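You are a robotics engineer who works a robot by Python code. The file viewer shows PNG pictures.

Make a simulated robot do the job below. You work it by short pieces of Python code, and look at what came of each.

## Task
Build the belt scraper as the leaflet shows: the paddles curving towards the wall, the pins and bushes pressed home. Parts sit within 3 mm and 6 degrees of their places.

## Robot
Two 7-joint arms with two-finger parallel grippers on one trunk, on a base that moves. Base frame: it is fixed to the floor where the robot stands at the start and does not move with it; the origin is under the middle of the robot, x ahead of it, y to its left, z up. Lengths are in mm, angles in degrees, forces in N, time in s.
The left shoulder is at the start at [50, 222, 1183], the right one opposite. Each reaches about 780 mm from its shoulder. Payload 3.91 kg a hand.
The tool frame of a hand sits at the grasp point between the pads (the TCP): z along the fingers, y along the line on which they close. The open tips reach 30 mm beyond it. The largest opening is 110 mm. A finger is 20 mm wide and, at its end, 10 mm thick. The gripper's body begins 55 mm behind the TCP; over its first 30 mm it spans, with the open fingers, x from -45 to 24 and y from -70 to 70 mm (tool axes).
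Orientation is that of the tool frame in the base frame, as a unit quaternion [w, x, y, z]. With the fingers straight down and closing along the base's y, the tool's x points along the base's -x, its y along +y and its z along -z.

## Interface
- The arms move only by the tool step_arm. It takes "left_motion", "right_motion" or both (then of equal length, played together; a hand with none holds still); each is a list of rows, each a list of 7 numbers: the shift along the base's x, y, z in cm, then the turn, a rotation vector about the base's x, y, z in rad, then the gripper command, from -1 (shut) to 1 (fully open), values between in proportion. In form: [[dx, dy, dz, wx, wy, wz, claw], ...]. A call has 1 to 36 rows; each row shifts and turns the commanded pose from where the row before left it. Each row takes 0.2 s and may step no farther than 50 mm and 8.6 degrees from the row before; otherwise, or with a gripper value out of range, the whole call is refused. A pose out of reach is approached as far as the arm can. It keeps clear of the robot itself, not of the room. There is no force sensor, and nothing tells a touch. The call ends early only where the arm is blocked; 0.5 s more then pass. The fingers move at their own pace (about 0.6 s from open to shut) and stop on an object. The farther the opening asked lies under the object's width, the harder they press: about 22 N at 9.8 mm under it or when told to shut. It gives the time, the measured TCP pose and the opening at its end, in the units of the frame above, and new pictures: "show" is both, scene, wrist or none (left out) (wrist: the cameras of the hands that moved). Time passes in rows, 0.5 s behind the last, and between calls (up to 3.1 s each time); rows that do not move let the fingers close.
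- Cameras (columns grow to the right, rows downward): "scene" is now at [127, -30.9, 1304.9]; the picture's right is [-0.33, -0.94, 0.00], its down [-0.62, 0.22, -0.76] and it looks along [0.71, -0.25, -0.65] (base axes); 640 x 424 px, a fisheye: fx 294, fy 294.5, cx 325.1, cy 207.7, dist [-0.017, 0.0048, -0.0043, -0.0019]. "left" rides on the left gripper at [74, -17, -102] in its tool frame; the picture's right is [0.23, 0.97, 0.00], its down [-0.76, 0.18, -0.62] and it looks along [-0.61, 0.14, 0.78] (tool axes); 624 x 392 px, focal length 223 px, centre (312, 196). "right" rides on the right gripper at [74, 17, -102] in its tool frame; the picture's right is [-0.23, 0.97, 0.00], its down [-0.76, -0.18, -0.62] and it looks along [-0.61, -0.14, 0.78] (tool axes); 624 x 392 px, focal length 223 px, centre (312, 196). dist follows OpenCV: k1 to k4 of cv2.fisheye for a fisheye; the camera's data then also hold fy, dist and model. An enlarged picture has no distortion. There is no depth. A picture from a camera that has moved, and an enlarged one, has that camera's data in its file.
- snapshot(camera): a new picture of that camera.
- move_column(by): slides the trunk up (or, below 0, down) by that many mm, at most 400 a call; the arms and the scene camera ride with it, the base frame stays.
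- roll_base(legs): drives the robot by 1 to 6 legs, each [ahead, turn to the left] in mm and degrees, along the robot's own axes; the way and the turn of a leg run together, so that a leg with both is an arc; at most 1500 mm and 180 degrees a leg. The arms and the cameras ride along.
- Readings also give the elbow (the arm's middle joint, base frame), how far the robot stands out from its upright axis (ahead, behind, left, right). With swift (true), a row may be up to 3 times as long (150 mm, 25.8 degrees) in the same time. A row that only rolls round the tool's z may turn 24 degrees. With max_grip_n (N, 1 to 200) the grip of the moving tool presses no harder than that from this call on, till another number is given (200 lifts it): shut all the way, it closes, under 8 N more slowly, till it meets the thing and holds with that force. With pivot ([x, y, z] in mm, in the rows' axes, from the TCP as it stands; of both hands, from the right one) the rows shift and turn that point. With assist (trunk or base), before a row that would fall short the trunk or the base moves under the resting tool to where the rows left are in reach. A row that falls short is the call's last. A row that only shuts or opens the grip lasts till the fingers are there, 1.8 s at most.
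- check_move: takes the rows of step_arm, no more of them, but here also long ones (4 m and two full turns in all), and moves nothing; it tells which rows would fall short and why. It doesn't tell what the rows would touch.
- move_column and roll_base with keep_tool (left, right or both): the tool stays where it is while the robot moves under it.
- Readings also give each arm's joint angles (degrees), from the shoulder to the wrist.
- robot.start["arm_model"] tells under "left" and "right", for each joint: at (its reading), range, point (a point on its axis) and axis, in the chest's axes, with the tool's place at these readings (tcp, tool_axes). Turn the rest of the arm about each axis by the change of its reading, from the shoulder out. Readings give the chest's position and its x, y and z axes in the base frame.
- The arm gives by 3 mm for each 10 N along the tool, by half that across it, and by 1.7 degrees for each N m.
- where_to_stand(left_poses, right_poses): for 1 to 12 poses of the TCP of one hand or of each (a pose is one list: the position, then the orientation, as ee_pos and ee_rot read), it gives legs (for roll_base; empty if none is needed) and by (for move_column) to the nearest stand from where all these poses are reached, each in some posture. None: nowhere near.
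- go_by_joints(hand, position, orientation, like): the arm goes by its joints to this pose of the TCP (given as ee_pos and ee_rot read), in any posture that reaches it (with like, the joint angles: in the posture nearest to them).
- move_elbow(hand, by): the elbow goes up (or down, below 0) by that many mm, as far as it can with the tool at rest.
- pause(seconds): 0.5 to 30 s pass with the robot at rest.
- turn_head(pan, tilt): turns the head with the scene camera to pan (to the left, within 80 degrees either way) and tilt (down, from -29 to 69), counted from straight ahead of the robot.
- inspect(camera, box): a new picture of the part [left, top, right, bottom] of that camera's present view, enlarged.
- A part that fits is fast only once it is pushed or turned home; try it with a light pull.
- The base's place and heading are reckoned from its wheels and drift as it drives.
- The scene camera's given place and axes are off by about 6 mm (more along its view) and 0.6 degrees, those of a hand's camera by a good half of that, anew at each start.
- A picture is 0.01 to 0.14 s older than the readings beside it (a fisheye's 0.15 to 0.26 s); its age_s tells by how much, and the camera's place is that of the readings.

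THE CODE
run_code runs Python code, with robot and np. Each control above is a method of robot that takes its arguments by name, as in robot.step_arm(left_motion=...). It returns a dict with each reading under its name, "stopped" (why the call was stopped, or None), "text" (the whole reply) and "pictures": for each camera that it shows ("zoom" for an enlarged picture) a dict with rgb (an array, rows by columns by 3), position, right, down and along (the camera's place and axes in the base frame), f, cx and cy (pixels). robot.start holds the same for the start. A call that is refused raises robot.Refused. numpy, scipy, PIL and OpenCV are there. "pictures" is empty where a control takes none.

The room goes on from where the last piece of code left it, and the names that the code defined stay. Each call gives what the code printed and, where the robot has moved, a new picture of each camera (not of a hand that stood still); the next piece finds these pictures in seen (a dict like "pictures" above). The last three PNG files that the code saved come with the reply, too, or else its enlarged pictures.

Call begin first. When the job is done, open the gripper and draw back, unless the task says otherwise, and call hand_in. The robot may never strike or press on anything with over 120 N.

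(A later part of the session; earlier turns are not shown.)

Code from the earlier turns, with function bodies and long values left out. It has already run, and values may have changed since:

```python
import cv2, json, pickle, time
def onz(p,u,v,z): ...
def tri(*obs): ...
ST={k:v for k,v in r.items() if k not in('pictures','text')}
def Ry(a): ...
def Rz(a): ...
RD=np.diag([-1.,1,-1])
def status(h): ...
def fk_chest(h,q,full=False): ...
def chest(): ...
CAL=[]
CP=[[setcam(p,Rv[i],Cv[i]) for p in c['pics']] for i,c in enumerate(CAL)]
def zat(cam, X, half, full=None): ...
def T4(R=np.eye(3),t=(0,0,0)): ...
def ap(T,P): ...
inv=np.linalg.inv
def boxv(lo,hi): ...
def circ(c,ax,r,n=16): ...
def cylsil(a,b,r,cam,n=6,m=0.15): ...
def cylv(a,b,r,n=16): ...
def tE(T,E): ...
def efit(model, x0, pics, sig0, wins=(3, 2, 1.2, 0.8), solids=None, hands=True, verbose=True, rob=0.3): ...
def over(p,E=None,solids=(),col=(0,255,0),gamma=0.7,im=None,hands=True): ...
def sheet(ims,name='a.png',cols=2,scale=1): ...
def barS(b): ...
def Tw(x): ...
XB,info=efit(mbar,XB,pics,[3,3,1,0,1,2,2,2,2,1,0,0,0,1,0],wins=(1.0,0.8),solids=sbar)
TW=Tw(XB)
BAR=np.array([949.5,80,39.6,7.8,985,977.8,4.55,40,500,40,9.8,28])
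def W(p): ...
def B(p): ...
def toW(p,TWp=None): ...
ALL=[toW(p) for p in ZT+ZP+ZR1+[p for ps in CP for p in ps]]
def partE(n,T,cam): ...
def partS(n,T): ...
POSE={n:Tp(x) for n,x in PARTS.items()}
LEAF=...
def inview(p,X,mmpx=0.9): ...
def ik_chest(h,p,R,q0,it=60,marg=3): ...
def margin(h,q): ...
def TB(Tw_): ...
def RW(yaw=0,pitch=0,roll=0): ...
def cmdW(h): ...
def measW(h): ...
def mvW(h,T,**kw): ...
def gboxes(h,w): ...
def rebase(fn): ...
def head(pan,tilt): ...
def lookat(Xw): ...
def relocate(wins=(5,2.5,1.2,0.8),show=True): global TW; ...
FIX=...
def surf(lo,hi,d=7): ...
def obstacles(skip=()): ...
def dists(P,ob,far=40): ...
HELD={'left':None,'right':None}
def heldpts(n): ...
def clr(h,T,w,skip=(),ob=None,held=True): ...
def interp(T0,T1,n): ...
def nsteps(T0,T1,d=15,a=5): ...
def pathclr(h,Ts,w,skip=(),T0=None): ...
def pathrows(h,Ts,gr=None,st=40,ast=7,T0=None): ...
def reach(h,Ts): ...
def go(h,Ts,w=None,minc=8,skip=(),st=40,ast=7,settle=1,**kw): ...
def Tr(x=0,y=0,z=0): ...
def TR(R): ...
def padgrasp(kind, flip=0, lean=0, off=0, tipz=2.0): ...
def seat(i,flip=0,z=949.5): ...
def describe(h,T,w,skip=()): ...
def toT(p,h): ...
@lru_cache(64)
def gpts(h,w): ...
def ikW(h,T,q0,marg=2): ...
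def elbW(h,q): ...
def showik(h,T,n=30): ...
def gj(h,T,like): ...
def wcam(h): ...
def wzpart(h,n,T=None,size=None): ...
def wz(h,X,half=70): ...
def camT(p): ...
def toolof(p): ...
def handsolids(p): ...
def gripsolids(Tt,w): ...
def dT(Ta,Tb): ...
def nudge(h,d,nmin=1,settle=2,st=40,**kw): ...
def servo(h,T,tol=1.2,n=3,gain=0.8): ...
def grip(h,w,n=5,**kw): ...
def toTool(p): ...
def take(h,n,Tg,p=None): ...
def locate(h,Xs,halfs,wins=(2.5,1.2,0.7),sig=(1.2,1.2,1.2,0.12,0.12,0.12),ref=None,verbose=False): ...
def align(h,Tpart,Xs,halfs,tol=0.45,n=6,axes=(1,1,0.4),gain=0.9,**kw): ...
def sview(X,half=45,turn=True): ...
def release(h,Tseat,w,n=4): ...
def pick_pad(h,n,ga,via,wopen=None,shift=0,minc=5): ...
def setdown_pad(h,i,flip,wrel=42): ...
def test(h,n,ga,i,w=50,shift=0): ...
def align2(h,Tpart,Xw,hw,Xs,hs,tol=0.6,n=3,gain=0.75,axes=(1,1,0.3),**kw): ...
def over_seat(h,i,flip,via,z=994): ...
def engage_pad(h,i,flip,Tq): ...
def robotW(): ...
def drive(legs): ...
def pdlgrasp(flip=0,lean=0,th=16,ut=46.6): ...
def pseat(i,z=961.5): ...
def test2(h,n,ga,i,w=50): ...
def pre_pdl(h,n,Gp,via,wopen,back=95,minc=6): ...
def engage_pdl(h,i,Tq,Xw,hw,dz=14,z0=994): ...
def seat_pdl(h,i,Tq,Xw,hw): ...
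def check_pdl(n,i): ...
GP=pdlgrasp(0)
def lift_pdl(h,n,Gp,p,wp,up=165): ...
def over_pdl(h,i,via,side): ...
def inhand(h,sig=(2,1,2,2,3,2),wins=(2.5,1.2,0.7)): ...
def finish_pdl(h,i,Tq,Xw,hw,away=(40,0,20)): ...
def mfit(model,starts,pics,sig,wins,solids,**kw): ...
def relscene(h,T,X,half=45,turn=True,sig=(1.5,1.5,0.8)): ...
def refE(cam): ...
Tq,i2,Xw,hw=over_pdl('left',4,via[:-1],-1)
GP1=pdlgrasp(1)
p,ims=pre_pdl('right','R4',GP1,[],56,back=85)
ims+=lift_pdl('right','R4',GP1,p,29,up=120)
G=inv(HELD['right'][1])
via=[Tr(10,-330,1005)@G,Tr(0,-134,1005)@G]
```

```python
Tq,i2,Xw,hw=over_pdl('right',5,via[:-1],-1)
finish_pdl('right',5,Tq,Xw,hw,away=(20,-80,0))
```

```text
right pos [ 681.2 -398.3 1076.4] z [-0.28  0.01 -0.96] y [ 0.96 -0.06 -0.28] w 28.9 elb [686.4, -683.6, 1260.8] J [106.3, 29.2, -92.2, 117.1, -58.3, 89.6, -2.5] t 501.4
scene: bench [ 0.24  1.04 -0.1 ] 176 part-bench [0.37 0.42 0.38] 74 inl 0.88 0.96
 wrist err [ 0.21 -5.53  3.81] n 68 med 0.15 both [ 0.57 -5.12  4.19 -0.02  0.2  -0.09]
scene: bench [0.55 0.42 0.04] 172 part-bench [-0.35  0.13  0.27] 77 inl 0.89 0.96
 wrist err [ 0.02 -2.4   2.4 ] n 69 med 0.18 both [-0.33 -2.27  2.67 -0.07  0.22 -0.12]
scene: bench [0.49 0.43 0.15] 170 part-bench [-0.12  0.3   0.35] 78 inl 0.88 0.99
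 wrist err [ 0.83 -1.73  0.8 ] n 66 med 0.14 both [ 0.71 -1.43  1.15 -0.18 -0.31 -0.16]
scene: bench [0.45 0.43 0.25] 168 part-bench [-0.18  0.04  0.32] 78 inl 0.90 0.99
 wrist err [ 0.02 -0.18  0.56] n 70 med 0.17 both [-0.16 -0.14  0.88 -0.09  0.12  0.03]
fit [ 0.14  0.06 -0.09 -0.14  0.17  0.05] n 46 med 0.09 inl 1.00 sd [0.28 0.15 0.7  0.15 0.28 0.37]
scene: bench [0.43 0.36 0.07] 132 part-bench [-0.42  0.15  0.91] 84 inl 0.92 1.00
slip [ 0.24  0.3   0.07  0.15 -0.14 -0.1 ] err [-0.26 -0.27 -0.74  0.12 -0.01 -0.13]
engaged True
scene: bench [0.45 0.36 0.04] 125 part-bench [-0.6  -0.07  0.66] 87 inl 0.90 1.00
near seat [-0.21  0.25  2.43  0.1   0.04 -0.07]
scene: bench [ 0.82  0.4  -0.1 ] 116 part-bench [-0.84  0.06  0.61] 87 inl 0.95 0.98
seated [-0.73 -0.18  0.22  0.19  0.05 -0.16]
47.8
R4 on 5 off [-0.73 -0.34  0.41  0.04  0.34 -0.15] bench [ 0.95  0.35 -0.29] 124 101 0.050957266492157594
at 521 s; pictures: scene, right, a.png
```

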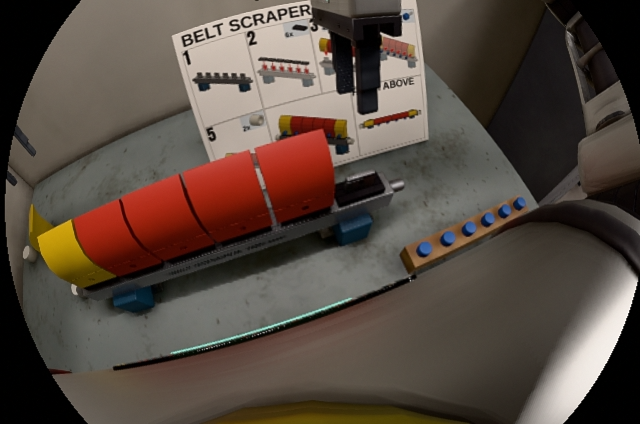

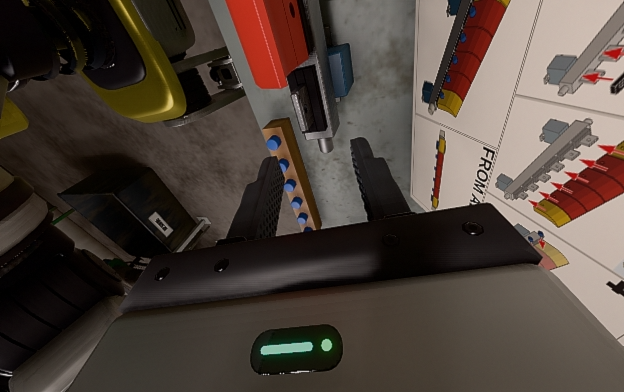

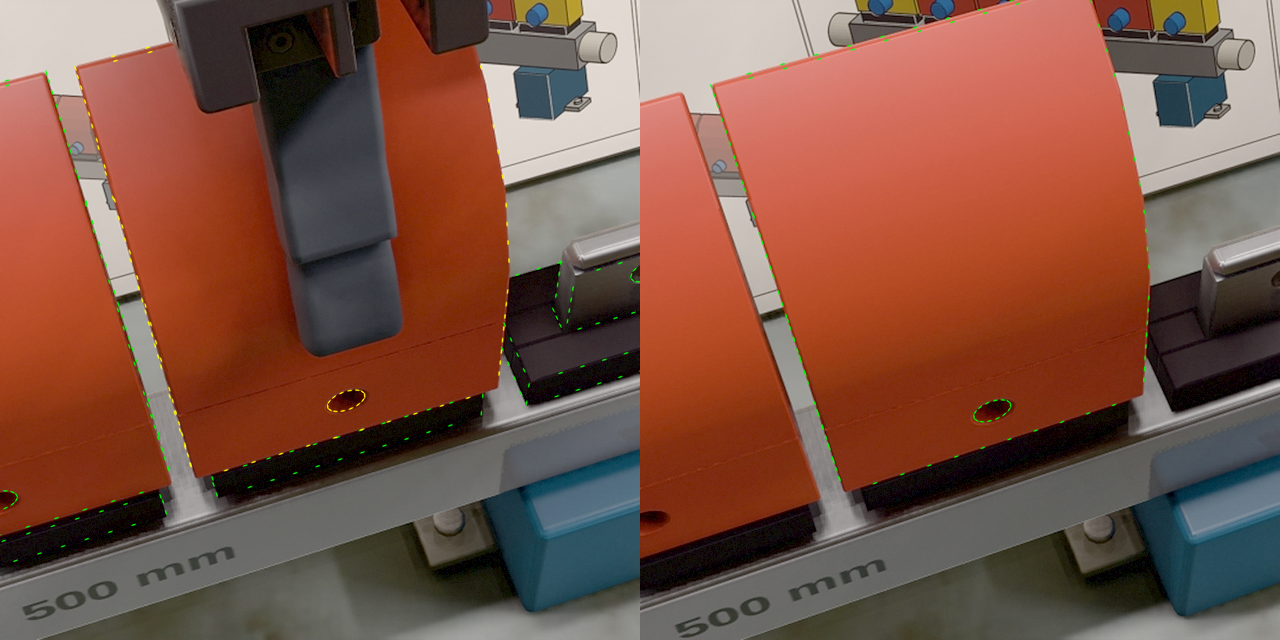

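```python
go('right',T4(RW(-90),(40,-490,1110)))
s=lookat([180,400,900])
p,ims=pre_pdl('left','Y2',GP,[],56,back=85); status('left')
ims+=lift_pdl('left','Y2',GP,p,29,up=90); sheet(ims)
G=inv(HELD['left'][1]); via=[Tr(140,330,975)@TR(Rz(-30))@G,Tr(90,150,1000)@G,Tr(85,-214,1005)@G,Tr(0,-214,1005)@G]
print(reach('left',via),pathclr('left',via,29))
```

```text
fit [180.17 460.23 -78.2 ] n 102 med 0.17 inl 0.98 sd [0.1  0.09 0.18]
own clearance 9.4
fit [180.   460.34 -78.21] n 92 med 0.14 inl 0.97 sd [0.11 0.09 0.17]
fit [179.94 460.53 -78.2 ] n 86 med 0.13 inl 0.95 sd [0.11 0.09 0.18]
at grasp [-0.06 -1.26  0.03  0.12  0.17  0.14]
fit [179.05 460.8  -78.08] n 87 med 0.16 inl 0.99 sd [0.11 0.09 0.18]
at grasp [ 0.5  -0.18 -0.7  -0.21 -0.25 -0.01]
left pos [884.1 169.4 926.6] z [-0.04  0.27 -0.96] y [-0.15  0.95  0.27] w 55.9 elb [609.3, 155.8, 1171.0] J [85.5, 65.9, -98.4, 74.6, -103.3, 83.1, -156.8] t 529.7
grip 29.0
fit [-0.35 -0.39  0.5   0.4   0.06  0.28] n 68 med 0.10 inl 0.97 sd [0.25 0.13 0.79 0.15 0.2  0.27]
29.0
fit [-0.17 -0.01  0.51  0.03 -0.01  0.05] n 65 med 0.11 inl 0.97 sd [0.27 0.14 0.85 0.16 0.21 0.28]
in hand vs plan [ 0.71 -0.34 -0.56 -0.13 -0.43 -0.3 ]
None {'Y1': 35.8, 'R3': 35.6, 'R2': 33.6, 'R1': 32.7, 'R4': 17.7, 'bar': 15.0}
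at 534 s; pictures: scene, right, left, a.png
```

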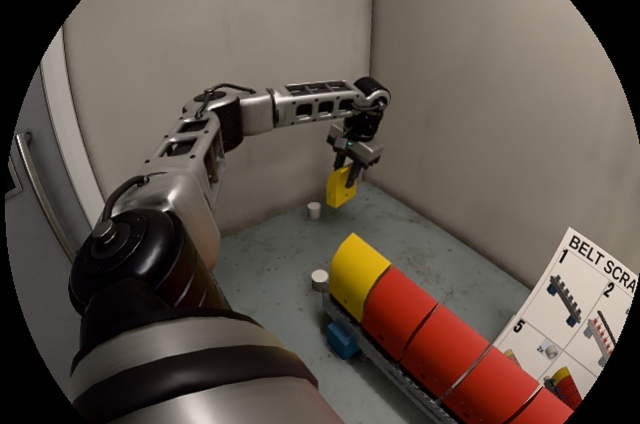

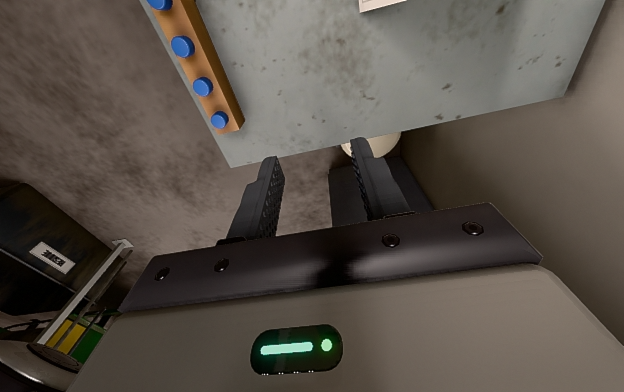

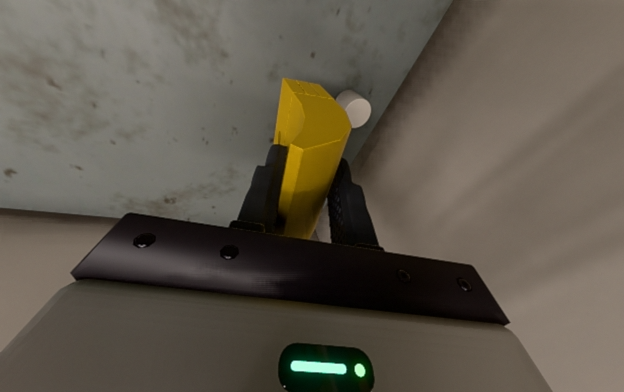

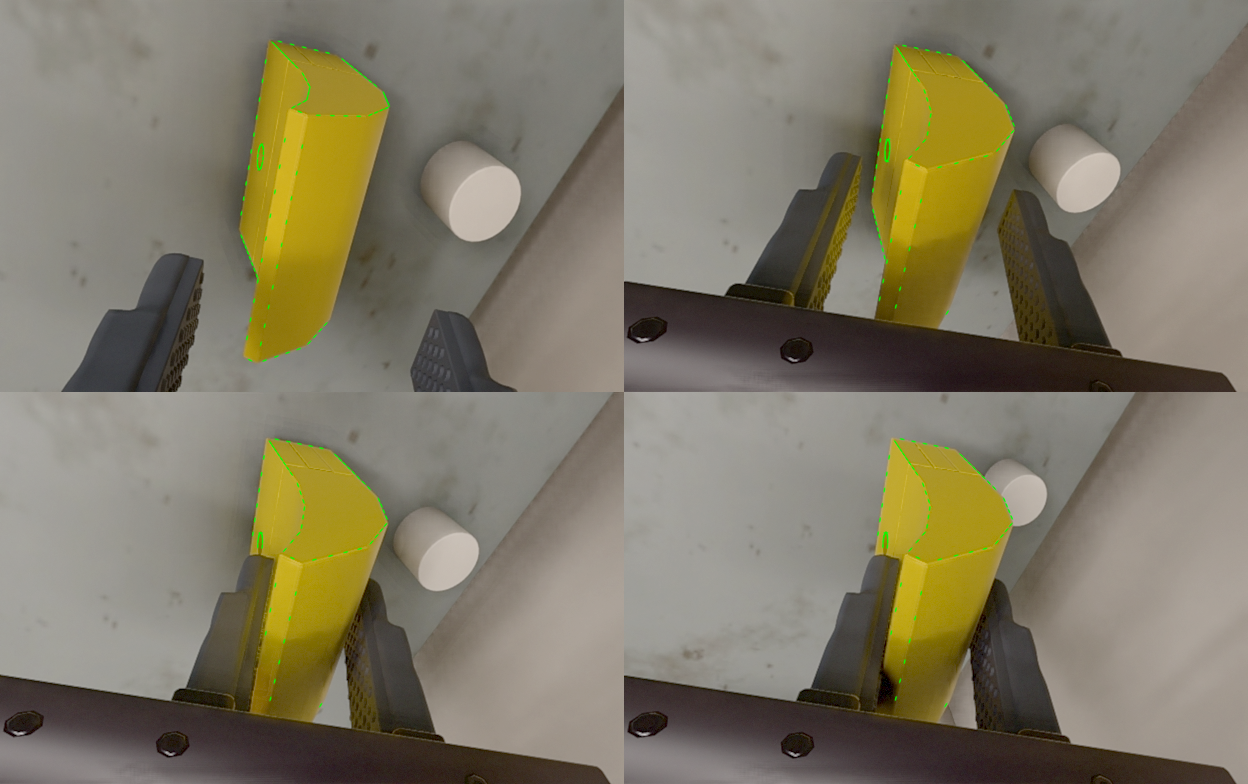

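```python
Tq,i2,Xw,hw=over_pdl('left',6,via[:-1],-1)
finish_pdl('left',6,Tq,Xw,hw,away=(50,60,5))
```

```text
left pos [ 675.9 -475.8 1075.8] z [-0.29  0.02 -0.96] y [-0.96  0.04  0.29] w 29.0 elb [732.7, -192.2, 1259.6] J [105.1, -11.0, -91.5, 80.7, -57.9, 88.0, 1.3] t 542.2
scene: bench [ 0.42  0.1  -0.07] 121 part-bench [-0.11 -2.16 -0.03] 83 inl 0.98 0.98
 wrist err [-0.6  -2.75  2.58] n 56 med 0.17 both [-0.71 -4.91  2.56  0.26  0.28  0.2 ]
scene: bench [ 0.61  0.41 -0.18] 121 part-bench [0.17 0.03 0.23] 82 inl 0.95 0.98
 wrist err [ 0.33 -3.24  1.5 ] n 55 med 0.12 both [ 0.5  -3.21  1.73 -0.18 -0.18  0.23]
scene: bench [ 0.57  0.43 -0.07] 120 part-bench [ 0.82 -2.37  0.43] 78 inl 0.93 0.96
 wrist err [-0.12  0.43  0.12] n 51 med 0.15 both [ 0.7  -1.94  0.55 -0.14 -0.15  0.17]
scene: bench [ 0.55  0.44 -0.01] 117 part-bench [ 0.71 -2.42  0.61] 74 inl 0.97 0.93
 wrist err [-0.08  1.74 -0.6 ] n 53 med 0.14 both [ 0.63 -0.68  0.01 -0.16 -0.11 -0.32]
scene: bench [0.58 0.41 0.  ] 114 part-bench [ 0.6  -2.28  0.58] 75 inl 0.96 0.93
 wrist err [-0.95  2.31 -0.41] n 55 med 0.16 both [-0.35  0.04  0.17  0.08  0.07  0.02]
fit [-0.12 -0.35  0.12 -0.11  0.25  0.01] n 68 med 0.12 inl 0.97 sd [0.23 0.13 0.66 0.15 0.19 0.27]
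scene: bench [0.71 0.37 0.1 ] 106 part-bench [ 0.38 -0.27  0.37] 76 inl 0.94 0.96
slip [ 0.19 -0.13 -0.22 -0.24  0.11  0.06] err [ 0.38 -0.8   0.38 -0.23  0.17  0.02]
engaged True
scene: bench [0.59 0.38 0.27] 89 part-bench [ 0.72 -1.24  0.46] 73 inl 0.97 0.95
near seat [ 0.67 -0.28  1.37 -0.22  0.16  0.09]
scene: bench [0.66 0.38 0.4 ] 89 part-bench [ 0.28 -0.4  -0.14] 69 inl 0.92 0.96
seated [-0.42  0.72  0.16 -0.18  0.02  0.08]
48.0
Y2 on 6 off [-0.64  0.74 -0.09 -0.01  0.37  0.41] bench [ 0.77  0.54 -0.05] 88 88 0.047421257522715296
at 563 s; pictures: scene, left, a.png
```

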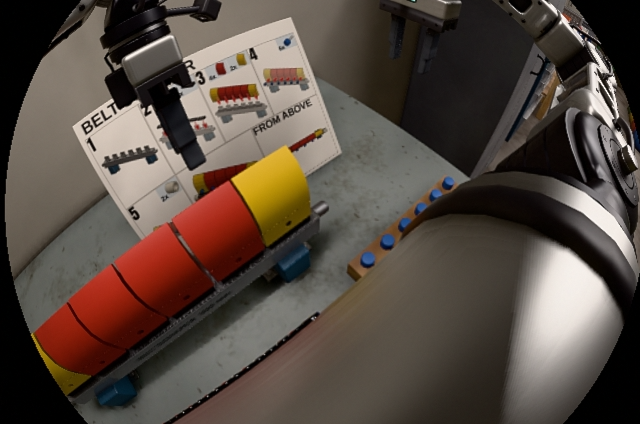

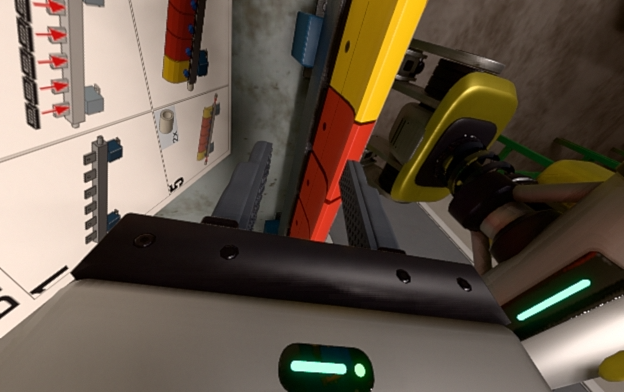

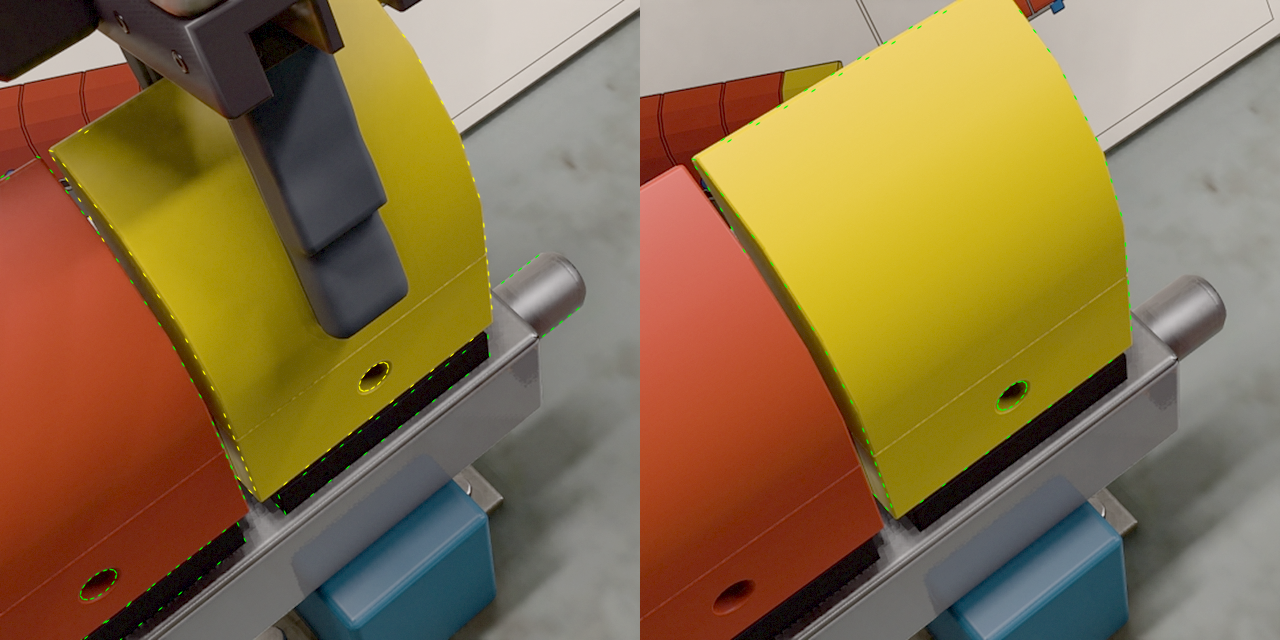

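```python
go('left',T4(RW(90),(90,200,1135)))
go('right',T4(RW(-90),(-20,-440,1060))); status('right')
pr1=[wz('right',[-105,y,890],85) for y in(-320,-450)]
s=lookat([-105,-330,890]); ps1=[toW(zat('scene',B([-105,y,890]),50,s)) for y in(-320,-440)]
sheet([over(p) for p in pr1+ps1])
```

```text
right pos [ 636.5 -712.2 1060.7] z [-0. -0. -1.] y [ 1.   -0.05 -0.  ] w 47.8 elb [389.5, -839.4, 1173.1] J [105.1, 99.8, -87.1, 132.4, -79.6, 105.0, -56.1] t 566.7
at 568 s; pictures: scene, right, left, a.png
```

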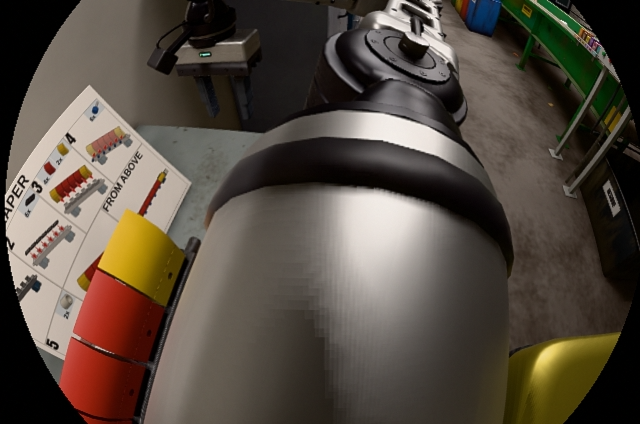

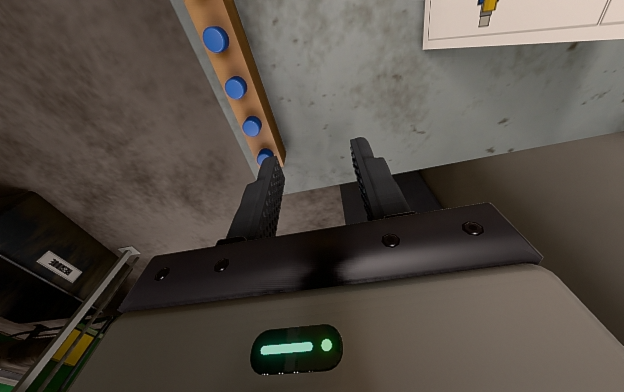

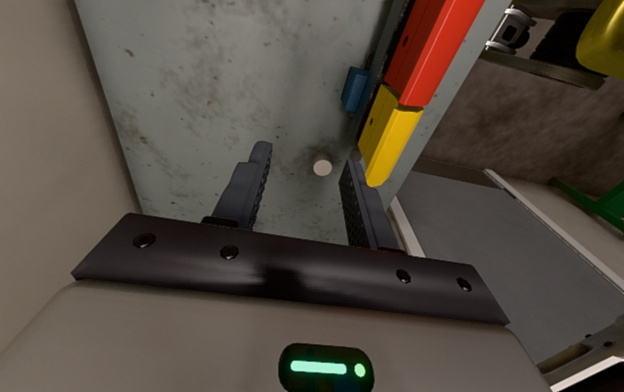

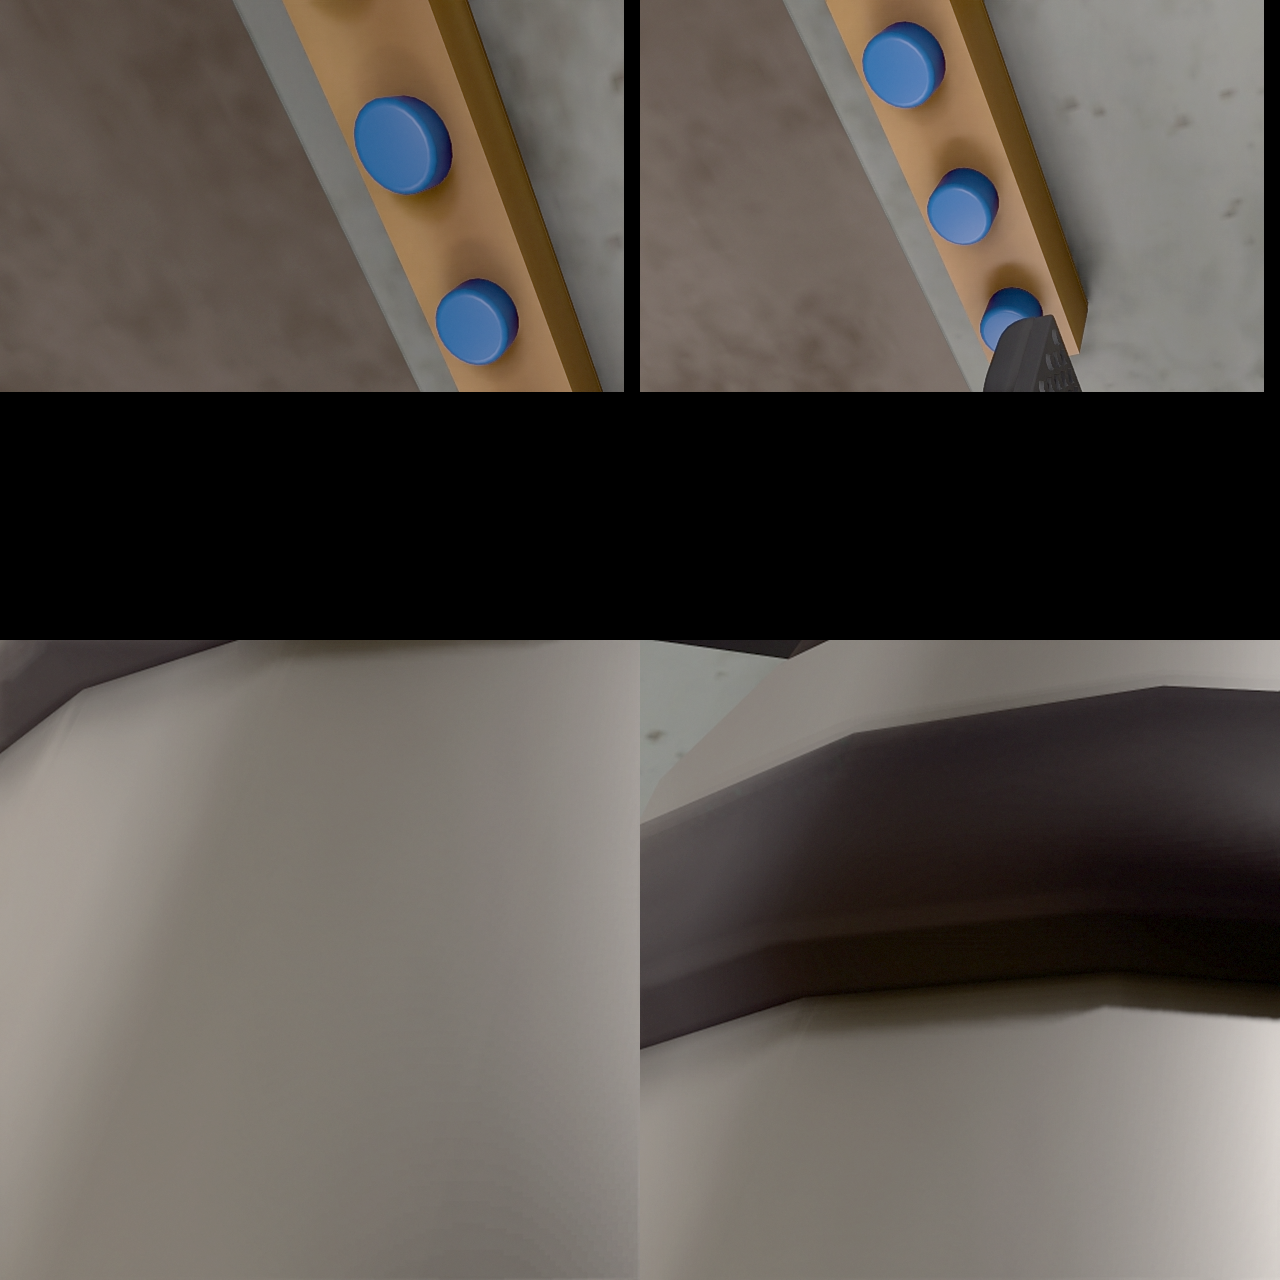

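```python
T_old=Tw(XB)
sc=toW(CP[[i for i,c in enumerate(CAL) if c['cam']=='scene' and c['tag']==-30][0]][3],T_old)
tops=[(287,469),(350,435),(408,402),(462,371),(514,342),(563,315)]
X3=tri((sc,*tops[2]),(pr1[0],393,150)); X4=tri((sc,*tops[3]),(pr1[0],470,326)); print(X3,X4)
zt=(X3[0][2]+X4[0][2])/2
PINXY=np.array([onz(sc,*uv,zt)[:2] for uv in tops]); print(PINXY)
hp=[onz(sc,*uv,zt-14) for uv in [(231,477),(274,529),(603,334)]]; print(hp,onz(sc,263,561,850))
def headE(r,hh,cam,ch=0.6):
    return np.vstack([circ((0,0,hh-ch),(0,0,1),r-0.25,20),circ((0,0,ch),(0,0,1),r-0.25,20),cylsil((0,0,0),(0,0,hh),r+0.01,cam,4,0.25)])
def mp(x,p): return np.vstack([tE(Tr(x[3+2*i],x[4+2*i],x[0]),headE(x[1],x[2],p['position']-[x[3+2*i],x[4+2*i],x[0]])) for i in range(6)])
def sp_(x,p): return [cylv((x[3+2*i],x[4+2*i],x[0]+0.6),(x[3+2*i],x[4+2*i],x[0]+x[2]-0.6),x[1]-0.25) for i in range(6)]
pp=[sc]+pr1+[p for p in ALL if inview(p,np.array([-110,-380,890.]),0.9)]; print(len(pp))
XP,info=efit(mp,np.r_[zt-14,10,14,PINXY.ravel()],pp,[2,1,2]+[2]*12,(2.5,1.5,0.8),solids=sp_)
sheet([over(p,mp(XP,p),sp_(XP,p)) for p in pp[:2]])
```

```text
(array([-100.32, -362.27,  902.83]), array([0.81, 0.81])) (array([ -99.86, -406.74,  902.65]), array([0.62, 0.62]))
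[[ -99.12 -272.5 ]
 [ -99.88 -317.06]
 [ -99.79 -361.64]
 [ -99.55 -406.05]
 [ -99.77 -451.02]
 [-100.16 -495.78]]
[array([ -82.46, -250.81,  888.74]), array([-118.04, -250.81,  888.74]), array([-118.01, -519.92,  888.74])] [-117.51 -253.01  850.  ]
5
fit [ 889.03   10.3    17.05 -100.1  -272.7  -100.05 -317.74  -99.95 -362.75  -99.93 -407.67  -99.93 -452.71  -99.96 -497.7 ] n 769 med 0.21 inl 0.84 sd [0.12 0.03 0.13 0.1  0.13 0.1  0.13 0.08 0.09 0.06 0.07 0.06 0.09 0.07 0.11]
at 568 s; pictures: a.png
```

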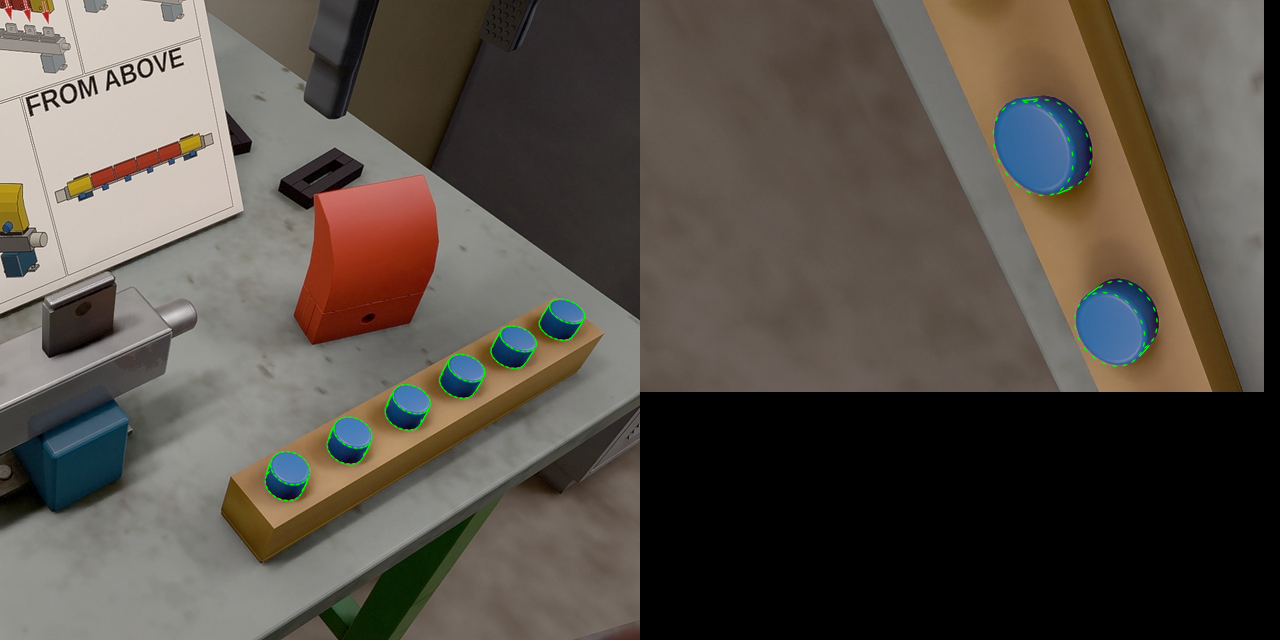

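```python
PINZ=889.0; PINH=16.5; PINR=10.4; PINL=34.
PINS={'pin%d'%(k+1):Tr(-100,-272.7-45*k,PINZ) for k in range(6)}
FIX['holder']=boxv((-118,-520,850),(-82,-250,888.5))
def pingrasp(al=0,tipz=2.5):
    # tool in the pin's frame; camera on the pin's +x side; al>0: wrist leans to the camera's side
    R=Rz(180)@RD@Ry(-al); c=np.array([0,0,9.]); zt=tipz+10*abs(np.sin(np.radians(al)))
    tip=c+R[:,2]*(zt-c[2])/R[2,2]; return T4(R,tip-30*R[:,2])
def pinseat(i,out=0): return Tr(-13.8-out,(3.5-i)*80,978)@TR(Ry(-90))
print(pinseat(1)@pingrasp(20))
def ikat(h,T,stand,q0,marg=4):
    x,y,hd,z=stand; C=Rz(hd); c=np.array([x,y,z]); q,e=ik_chest(h,C.T@(T[:3,3]-c),C.T@T[:3,:3],q0,marg=marg)
    pts=c+fk_chest(h,q,True)[2]@C.T; return q,e,pts
for al in (0,20):
  for stand in ((-480,-20,0,1183),(-530,-20,0,1183),(-500,-20,15,1183),(-500,-20,15,1080),(-540,0,0,1080)):
    print(al,stand)
    for nm,T in (('h1',pinseat(1)@pingrasp(al)),('h3pre',pinseat(3,60)@pingrasp(al)),('h6pre',pinseat(6,60)@pingrasp(al)),('p1',PINS['pin1']@pingrasp(al)),('p6',PINS['pin6']@pingrasp(al))):
        q,e,pts=ikat('right',T,stand,[60,50,-80,110,-60,40,60]); print('   ',nm,q.round(),round(e,1),pts[3].round())
```

```text
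[[  0.34  -0.     0.94 -47.91]
 [ -0.    -1.     0.   200.  ]
 [  0.94  -0.    -0.34 987.14]
 [  0.     0.     0.     1.  ]]
0 (-480, -20, 0, 1183)
    h1 [  95.  -19. -125.   93. -160.   89.  129.] 71.7 [-154. -130. 1196.]
    h3pre [  99.  -19. -134.  113. -158.  111.  145.] 22.2 [-154. -132. 1211.]
    h6pre [ -35.  -15.   -4.  138. -159.   15.  -35.] 0.0 [-580. -163.  938.]
    p1 [ 83.  62. -96. 117. -99.  81.  56.] 0.0 [-275. -496. 1162.]
    p6 [ 71.  84. -83.  96. -93.  79.  12.] 0.0 [-380. -536. 1169.]
0 (-530, -20, 0, 1183)
    h1 [  95.  -19. -127.   85. -160.   82.  128.] 67.9 [-204. -130. 1195.]
    h3pre [  96.  -19. -136.  104. -160.  111.  143.] 4.5 [-203. -132. 1198.]
    h6pre [ -23.  -19.   -1.  131. -160.   20.  -37.] 0.0 [-573. -146.  916.]
    p1 [ 83.  56. -95. 105. -96.  81.  50.] 0.1 [-298. -477. 1160.]
    p6 [ 74.  74. -83.  84. -93.  81.   9.] 0.0 [-384. -523. 1157.]
0 (-500, -20, 15, 1183)
    h1 [  87.  -19. -126.   80. -160.  105.  128.] 12.1 [-157.  -42. 1159.]
    h3pre [ 108.  -19. -143.  120. -136.  111.  168.] 19.7 [-163.  -48. 1255.]
    h6pre [ -41.  -17.    8.  140. -160.    6.  -27.] 5.0 [-582. -187.  954.]
    p1 [ 78.  85. -93. 125. -99.  78.  56.] 0.1 [-274. -495. 1172.]
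    p6 [ 66. 105. -86.  99. -87.  70.   9.] 0.0 [-371. -518. 1209.]
0 (-500, -20, 15, 1080)
    h1 [  98.  -18. -117.   84. -158.  110.  120.] 0.0 [-156.  -45. 1108.]
    h3pre [ 127.  -19. -133.  127. -125.  111.  163.] 1.1 [-201.  -55. 1235.]
    h6pre [ 118.   35. -143.  140. -160.  111.  138.] 96.0 [-131. -316. 1184.]
    p1 [ 91.  86. -84. 126. -86.  95.  55.] 0.0 [-279. -497. 1083.]
    p6 [ 76. 108. -75. 101. -85.  91.   8.] 0.0 [-388. -519. 1103.]
0 (-540, 0, 0, 1080)
    h1 [ 100.  -19. -112.   83. -160.   90.  114.] 25.0 [-217. -108. 1120.]
    h3pre [ 110.   -9. -124.  117. -157.  111.  135.] 0.0 [-212. -160. 1168.]
    h6pre [ 124.   21. -143.  140. -160.  105.  143.] 44.2 [-246. -315. 1224.]
    p1 [ 93.  58. -88. 103. -87.  94.  46.] 0.0 [-315. -464. 1089.]
    p6 [ 85.  73. -77.  79. -93.  98.   5.] 0.0 [-386. -502. 1075.]
20 (-480, -20, 0, 1183)
    h1 [  83.  -19. -105.   85. -160.   91.  108.] 29.0 [-158. -127. 1142.]
    h3pre [  94.  -12. -120.  116. -151.  111.  134.] 0.0 [-142. -165. 1195.]
    h6pre [ 106.   16. -143.  140. -160.  107.  146.] 34.2 [-148. -314. 1248.]
    p1 [ 81.  52. -93.  98. -83.  94.  46.] 0.0 [-235. -466. 1151.]
    p6 [ 74.  69. -84.  76. -91. 100.   7.] 0.0 [-310. -513. 1151.]
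20 (-530, -20, 0, 1183)
    h1 [  83.  -19. -106.   76. -160.   83.  106.] 26.8 [-207. -127. 1145.]
    h3pre [  95.   -7. -119.  111. -155.  102.  128.] 0.0 [-187. -189. 1197.]
    h6pre [ 115.   26. -143.  140. -160.   91.  137.] 23.7 [-226. -360. 1285.]
    p1 [ 82.  45. -93.  84. -82.  96.  39.] 0.0 [-257. -438. 1151.]
    p6 [ 77.  58. -86.  60. -92. 101.   2.] 0.1 [-311. -485. 1147.]
20 (-500, -20, 15, 1183)
    h1 [  90.  -17. -116.   81. -148.   99.  121.] 0.0 [-150.  -51. 1173.]
    h3pre [ 105.   -6. -129.  124. -137.  110.  151.] 0.0 [-127. -104. 1246.]
    h6pre [ 101.   34. -143.  140. -160.  111.  142.] 49.6 [-111. -308. 1218.]
    p1 [ 76.  75. -89. 107. -83.  93.  47.] 0.0 [-229. -469. 1159.]
    p6 [ 64.  91. -80.  82. -85.  94.   6.] 0.0 [-304. -506. 1180.]
20 (-500, -20, 15, 1080)
    h1 [ 108.  -15. -111.   86. -134.   99.  118.] 0.0 [-157.  -59. 1158.]
    h3pre [ 118.    3. -114.  130. -127.  110.  140.] 0.0 [-136. -149. 1211.]
    h6pre [ 110.   48. -113.  140. -140.  111.  113.] 83.9 [-145. -372. 1145.]
    p1 [ 87.  76. -82. 109. -74. 108.  51.] 0.1 [-233. -473. 1078.]
    p6 [ 49.  94. -49.  84. -85. 111.   7.] 0.0 [-314. -509. 1095.]
20 (-540, 0, 0, 1080)
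    h1 [  89.  -19.  -94.   77. -160.   92.   95.] 9.8 [-215. -106. 1072.]
    h3pre [ 105.    3. -106.  119. -147.  103.  118.] 0.0 [-200. -217. 1150.]
    h6pre [ 131.   47. -141.  140. -160.   71.  117.] 28.4 [-318. -430. 1208.]
    p1 [ 91.  47. -88.  82. -77. 109.  38.] 0.0 [-271. -425. 1086.]
    p6 [  98.   57. -101.   54.  -85.  109.   -4.] 0.0 [-312. -461. 1102.]
at 568 s; pictures: none, as the robot has not moved
```

```python
t0=time.time(); res_=[]
for al in (10,25):
  for bx in (-560,-620,-680):
    for by,hd in ((-60,0),(-60,20),(-30,10),(-30,25)):
        stand=(bx,by,hd,1120); ok=''
        for nm,T in (('1',pinseat(1,-6)@pingrasp(al)),('2',pinseat(2,-6)@pingrasp(al)),('3',pinseat(3,65)@pingrasp(al)),('4',pinseat(4,65)@pingrasp(al)),('5',pinseat(5,65)@pingrasp(al)),('6',pinseat(6,65)@pingrasp(al))):
            c='.'
            for b_,q0 in (('a',[95,20,-100,105,-150,80,120]),('b',[95,20,-100,105,30,-80,-60])):
                q,e,pts=ikat('right',T,stand,q0,marg=8)
                if e<0.5: c=b_ if c=='.' else 'B'
            ok+=c
        ok+=' '
        for k in('pin1','pin6'):
            q,e,pts=ikat('right',Tr(z=45)@PINS[k]@TR(Rz(180))@pingrasp(al),stand,[80,60,-90,100,-90,70,-120],marg=8); ok+='p' if e<0.5 else '.'
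        print(al,stand,ok)
print(time.time()-t0)
```

```text
10 (-560, -60, 0, 1120) ..BBb. pp
10 (-560, -60, 20, 1120) BBB... p.
10 (-560, -30, 10, 1120) .BBB.. p.
10 (-560, -30, 25, 1120) BBB... p.
10 (-620, -60, 0, 1120) ..BBbb p.
10 (-620, -60, 20, 1120) BBBBb. p.
10 (-620, -30, 10, 1120) .BBBbb p.
10 (-620, -30, 25, 1120) BBB... p.
10 (-680, -60, 0, 1120) ..BBbb p.
10 (-680, -60, 20, 1120) bBBbbb p.
10 (-680, -30, 10, 1120) .BBbbb p.
10 (-680, -30, 25, 1120) BBBbbb p.
25 (-560, -60, 0, 1120) ..BBB. pp
25 (-560, -60, 20, 1120) BBBB.. ..
25 (-560, -30, 10, 1120) .BBB.. p.
25 (-560, -30, 25, 1120) BBB... ..
25 (-620, -60, 0, 1120) ..BBBB pp
25 (-620, -60, 20, 1120) BBBB.. p.
25 (-620, -30, 10, 1120) .BBBB. p.
25 (-620, -30, 25, 1120) BBBB.. p.
25 (-680, -60, 0, 1120) ..BBBB p.
25 (-680, -60, 20, 1120) BBBBBb p.
25 (-680, -30, 10, 1120) .BBBBb p.
25 (-680, -30, 25, 1120) BBBBbb p.
11.983717679977417
at 568 s; pictures: none, as the robot has not moved
```

```python
for n,T in PINS.items(): POSE[n]=T
def pinE(cam,L=None,r=4.0):
    L=L or PINL
    return np.vstack([headE(PINR,PINH,cam),cylsil((0,0,0),(0,0,-L+2),r+0.01,cam,10,0.05),circ((0,0,-L),(0,0,1),r-1.5,10)])
def pinS(L=None): return [cylv((0,0,0.6),(0,0,PINH-0.6),PINR-0.25),cylv((0,0,0),(0,0,-(L or PINL)+2),3.9)]
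partE0,partS0=partE,partS
def partE(n,T,cam):
    if n.startswith('pin'): return tE(T,pinE(ap(inv(T),cam)))
    return partE0(n,T,cam)
def partS(n,T):
    if n.startswith('pin'): return [ap(T,v) for v in pinS()]
    return partS0(n,T)
def world(skip=()):
    return barS(BAR)+[LEAF,FIX['holder']]+sum([partS(n,T) for n,T in POSE.items() if n not in skip],[])
def heldpts(n,_h=heldpts):
    if n.startswith('pin'): return np.vstack([cylv((0,0,0),(0,0,PINH),PINR),cylv((0,0,-PINL),(0,0,-PINL/2),4)])
    return _h(n)
go('left',T4(RW(90),(90,230,1160)))
x,y,hd=robotW(); drive([[-620-x,0]])
r=rebase(lambda: robot.move_column(by=-63)); print(chest()[0])
relocate(); status('left'); status('right'); print(measW('left')[:3,3],measW('right')[:3,3])
```

```text
robot [-613.4   -59.64    0.08]
[  61.9 -299.7 1117.3]
fit [ 681.86 -270.35   -2.82] n 816 med 0.32 inl 0.69 sd [0.07 0.03 0.03]
shift [3.06 2.61 0.22]
robot in W [-617.67  -59.85 1117.3 ] -0.17681644719740008
left pos [ 444.   -26.8 1098.1] z [-0.01  0.   -1.  ] y [-1.    0.05  0.01] w 48.0 elb [268.0, 172.6, 1178.1] J [116.0, 65.1, -87.5, 110.6, -69.4, 110.3, -40.4] t 574.5
right pos [ 301.7 -692.9  997.8] z [-0.  0. -1.] y [ 1.   -0.05 -0.  ] w 47.8 elb [53.8, -819.0, 1110.7] J [105.2, 100.0, -87.2, 132.5, -79.7, 104.9, -56.2] t 574.5
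[-249.57  231.54 1098.1 ] [-358.89 -440.77  997.8 ]
at 574 s; pictures: scene, right, left, a.png
```

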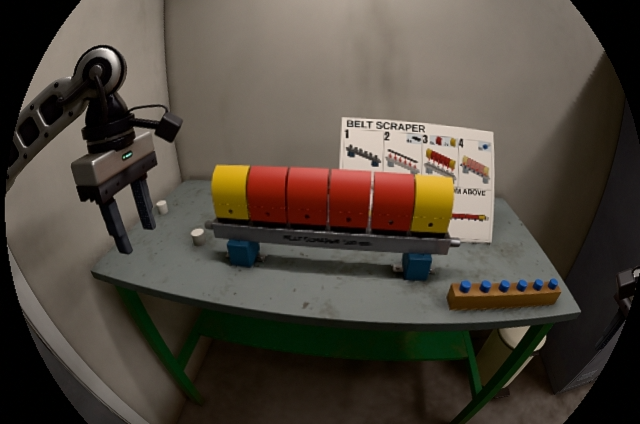

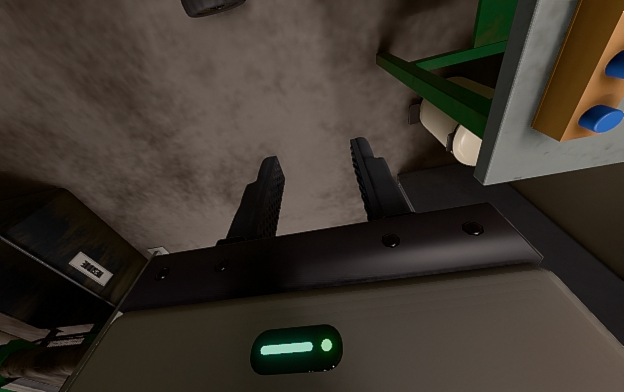

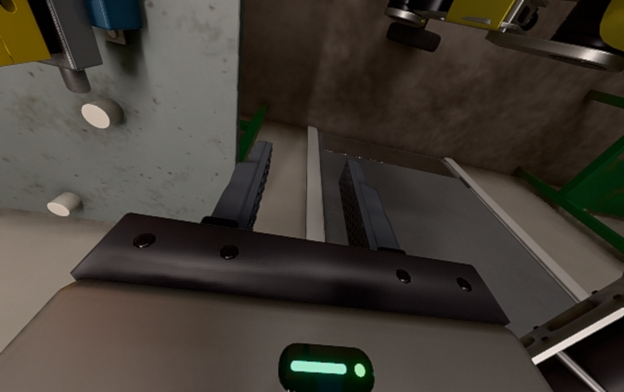

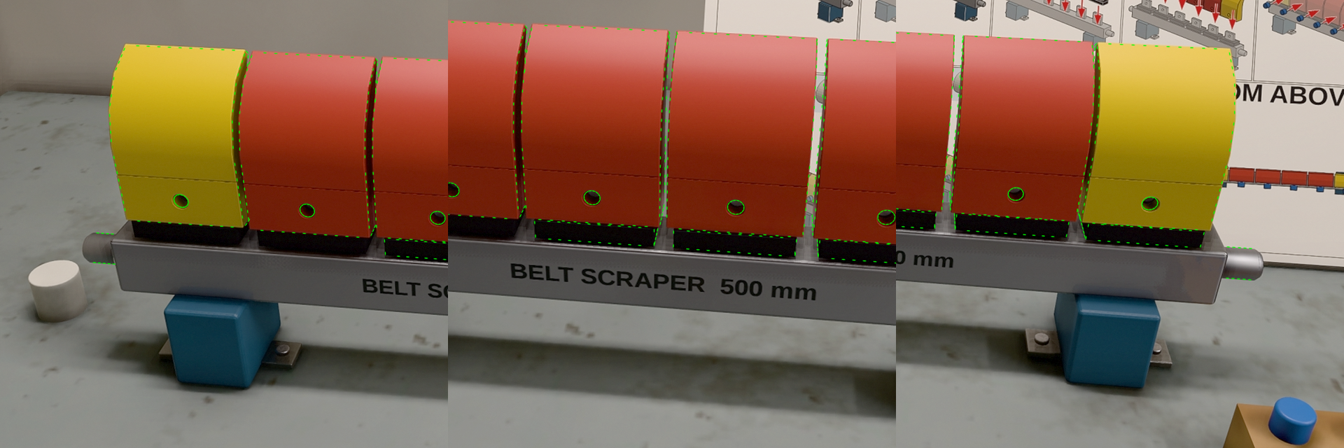

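```python
AL=20; GPIN=pingrasp(AL)
def pin_t(n): return POSE[n]@TR(Rz(90))@GPIN
def fitpin(n,p,wins=(3,1.5,0.8)):
    T=POSE[n]; ws=world((n,))
    f=lambda x: Tr(*x)
    x,info=efit(lambda x,p:tE(f(x),headE(PINR,PINH,p['position']-x)),T[:3,3],[p],(3,3,0),wins,solids=lambda x,p:ws+[v+x for v in pinS()[:1]]); POSE[n]=Tr(*x)
    return over(p,tE(f(x),headE(PINR,PINH,p['position']-x)),ws+[v+x for v in pinS()[:1]],gamma=0.7)
def pre_pin(n,via,h='right',wopen=40):
    go(h,via+[Tr(z=45)@pin_t(n)],w=wopen); p=wzpart(h,n); i0=fitpin(n,p)
    go(h,Tr(z=10)@pin_t(n),skip=(n,),st=15,settle=2,minc=5)
    p=wzpart(h,n); fitpin(n,p,(2,1,0.8)); nudge(h,dT(pin_t(n),toolof(p)),st=4)
    for k in range(4):
        p=wzpart(h,n); i1=fitpin(n,p,(2,1,0.8)); e=dT(pin_t(n),toolof(p)); print('at grasp',-e)
        if (np.abs(e[:3])*[1.3,1,1]).max()<1.0 or k==3: break
        nudge(h,e*0.5)
    return p,[i0,i1]
s=lookat([-100,-450,900])
p,ims=pre_pin('pin6',[]); status('right'); sheet(ims)
```

```text
fit [-102.46 -498.63  889.  ] n 37 med 0.11 inl 0.92 sd [0.13 0.19 0.  ]
fit [-102.99 -498.67  889.  ] n 37 med 0.10 inl 0.86 sd [0.13 0.21 0.  ]
fit [-102.32 -498.22  889.  ] n 38 med 0.15 inl 0.92 sd [0.13 0.22 0.  ]
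at grasp [-0.06  0.02  0.38  0.   -0.01 -0.45]
right pos [ 554.6 -754.9  923.1] z [-0.02 -0.34 -0.94] y [ 1.   -0.06  0.  ] w 39.7 elb [277.3, -764.5, 1120.9] J [90.7, 54.1, -94.6, 75.9, -107.1, 93.7, -68.0] t 580.2
at 580 s; pictures: scene, right, a.png
```

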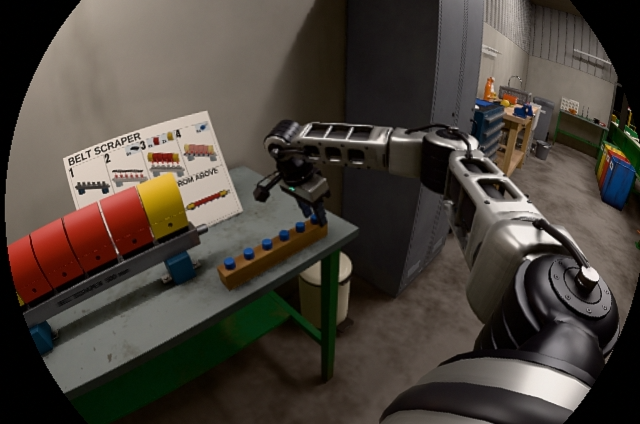

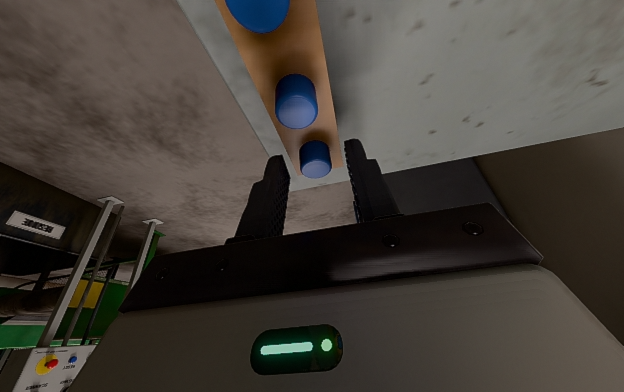

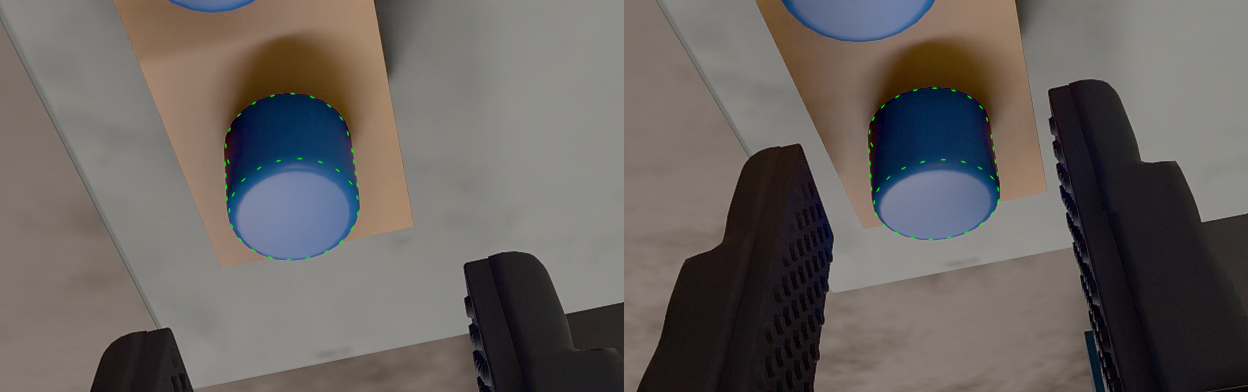

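```python
def lift_pin(n,p,h='right'):
    grip(h,26,2); print('grip',grip(h,0,4))
    POSE[n]=POSE[n]@TR(Rz(90)); take(h,n,GPIN,p)
    mvW(h,Tr(z=55)@cmdW(h),st=6,settle=2); print(ST[h+'_grip_width'])
lift_pin('pin6',p)
TW=TW@Tr(-2.5,-0.7,0)
T=measW('right')@HELD['right'][1]; p=wz('right',ap(T,[0,0,-8]),62); q=toTool(p); Th=HELD['right'][1]
ps=sview(ap(T,[0,0,-8]),28)
sheet([over(ps,partE('pin6',T,ps['position']),partS('pin6',T)),over(q,partE('pin6',Th,q['position']),partS('pin6',Th)+gripsolids(np.eye(4),q['w']))])
```

```text
grip 19.6
19.6
at 586 s; pictures: scene, right, a.png
```

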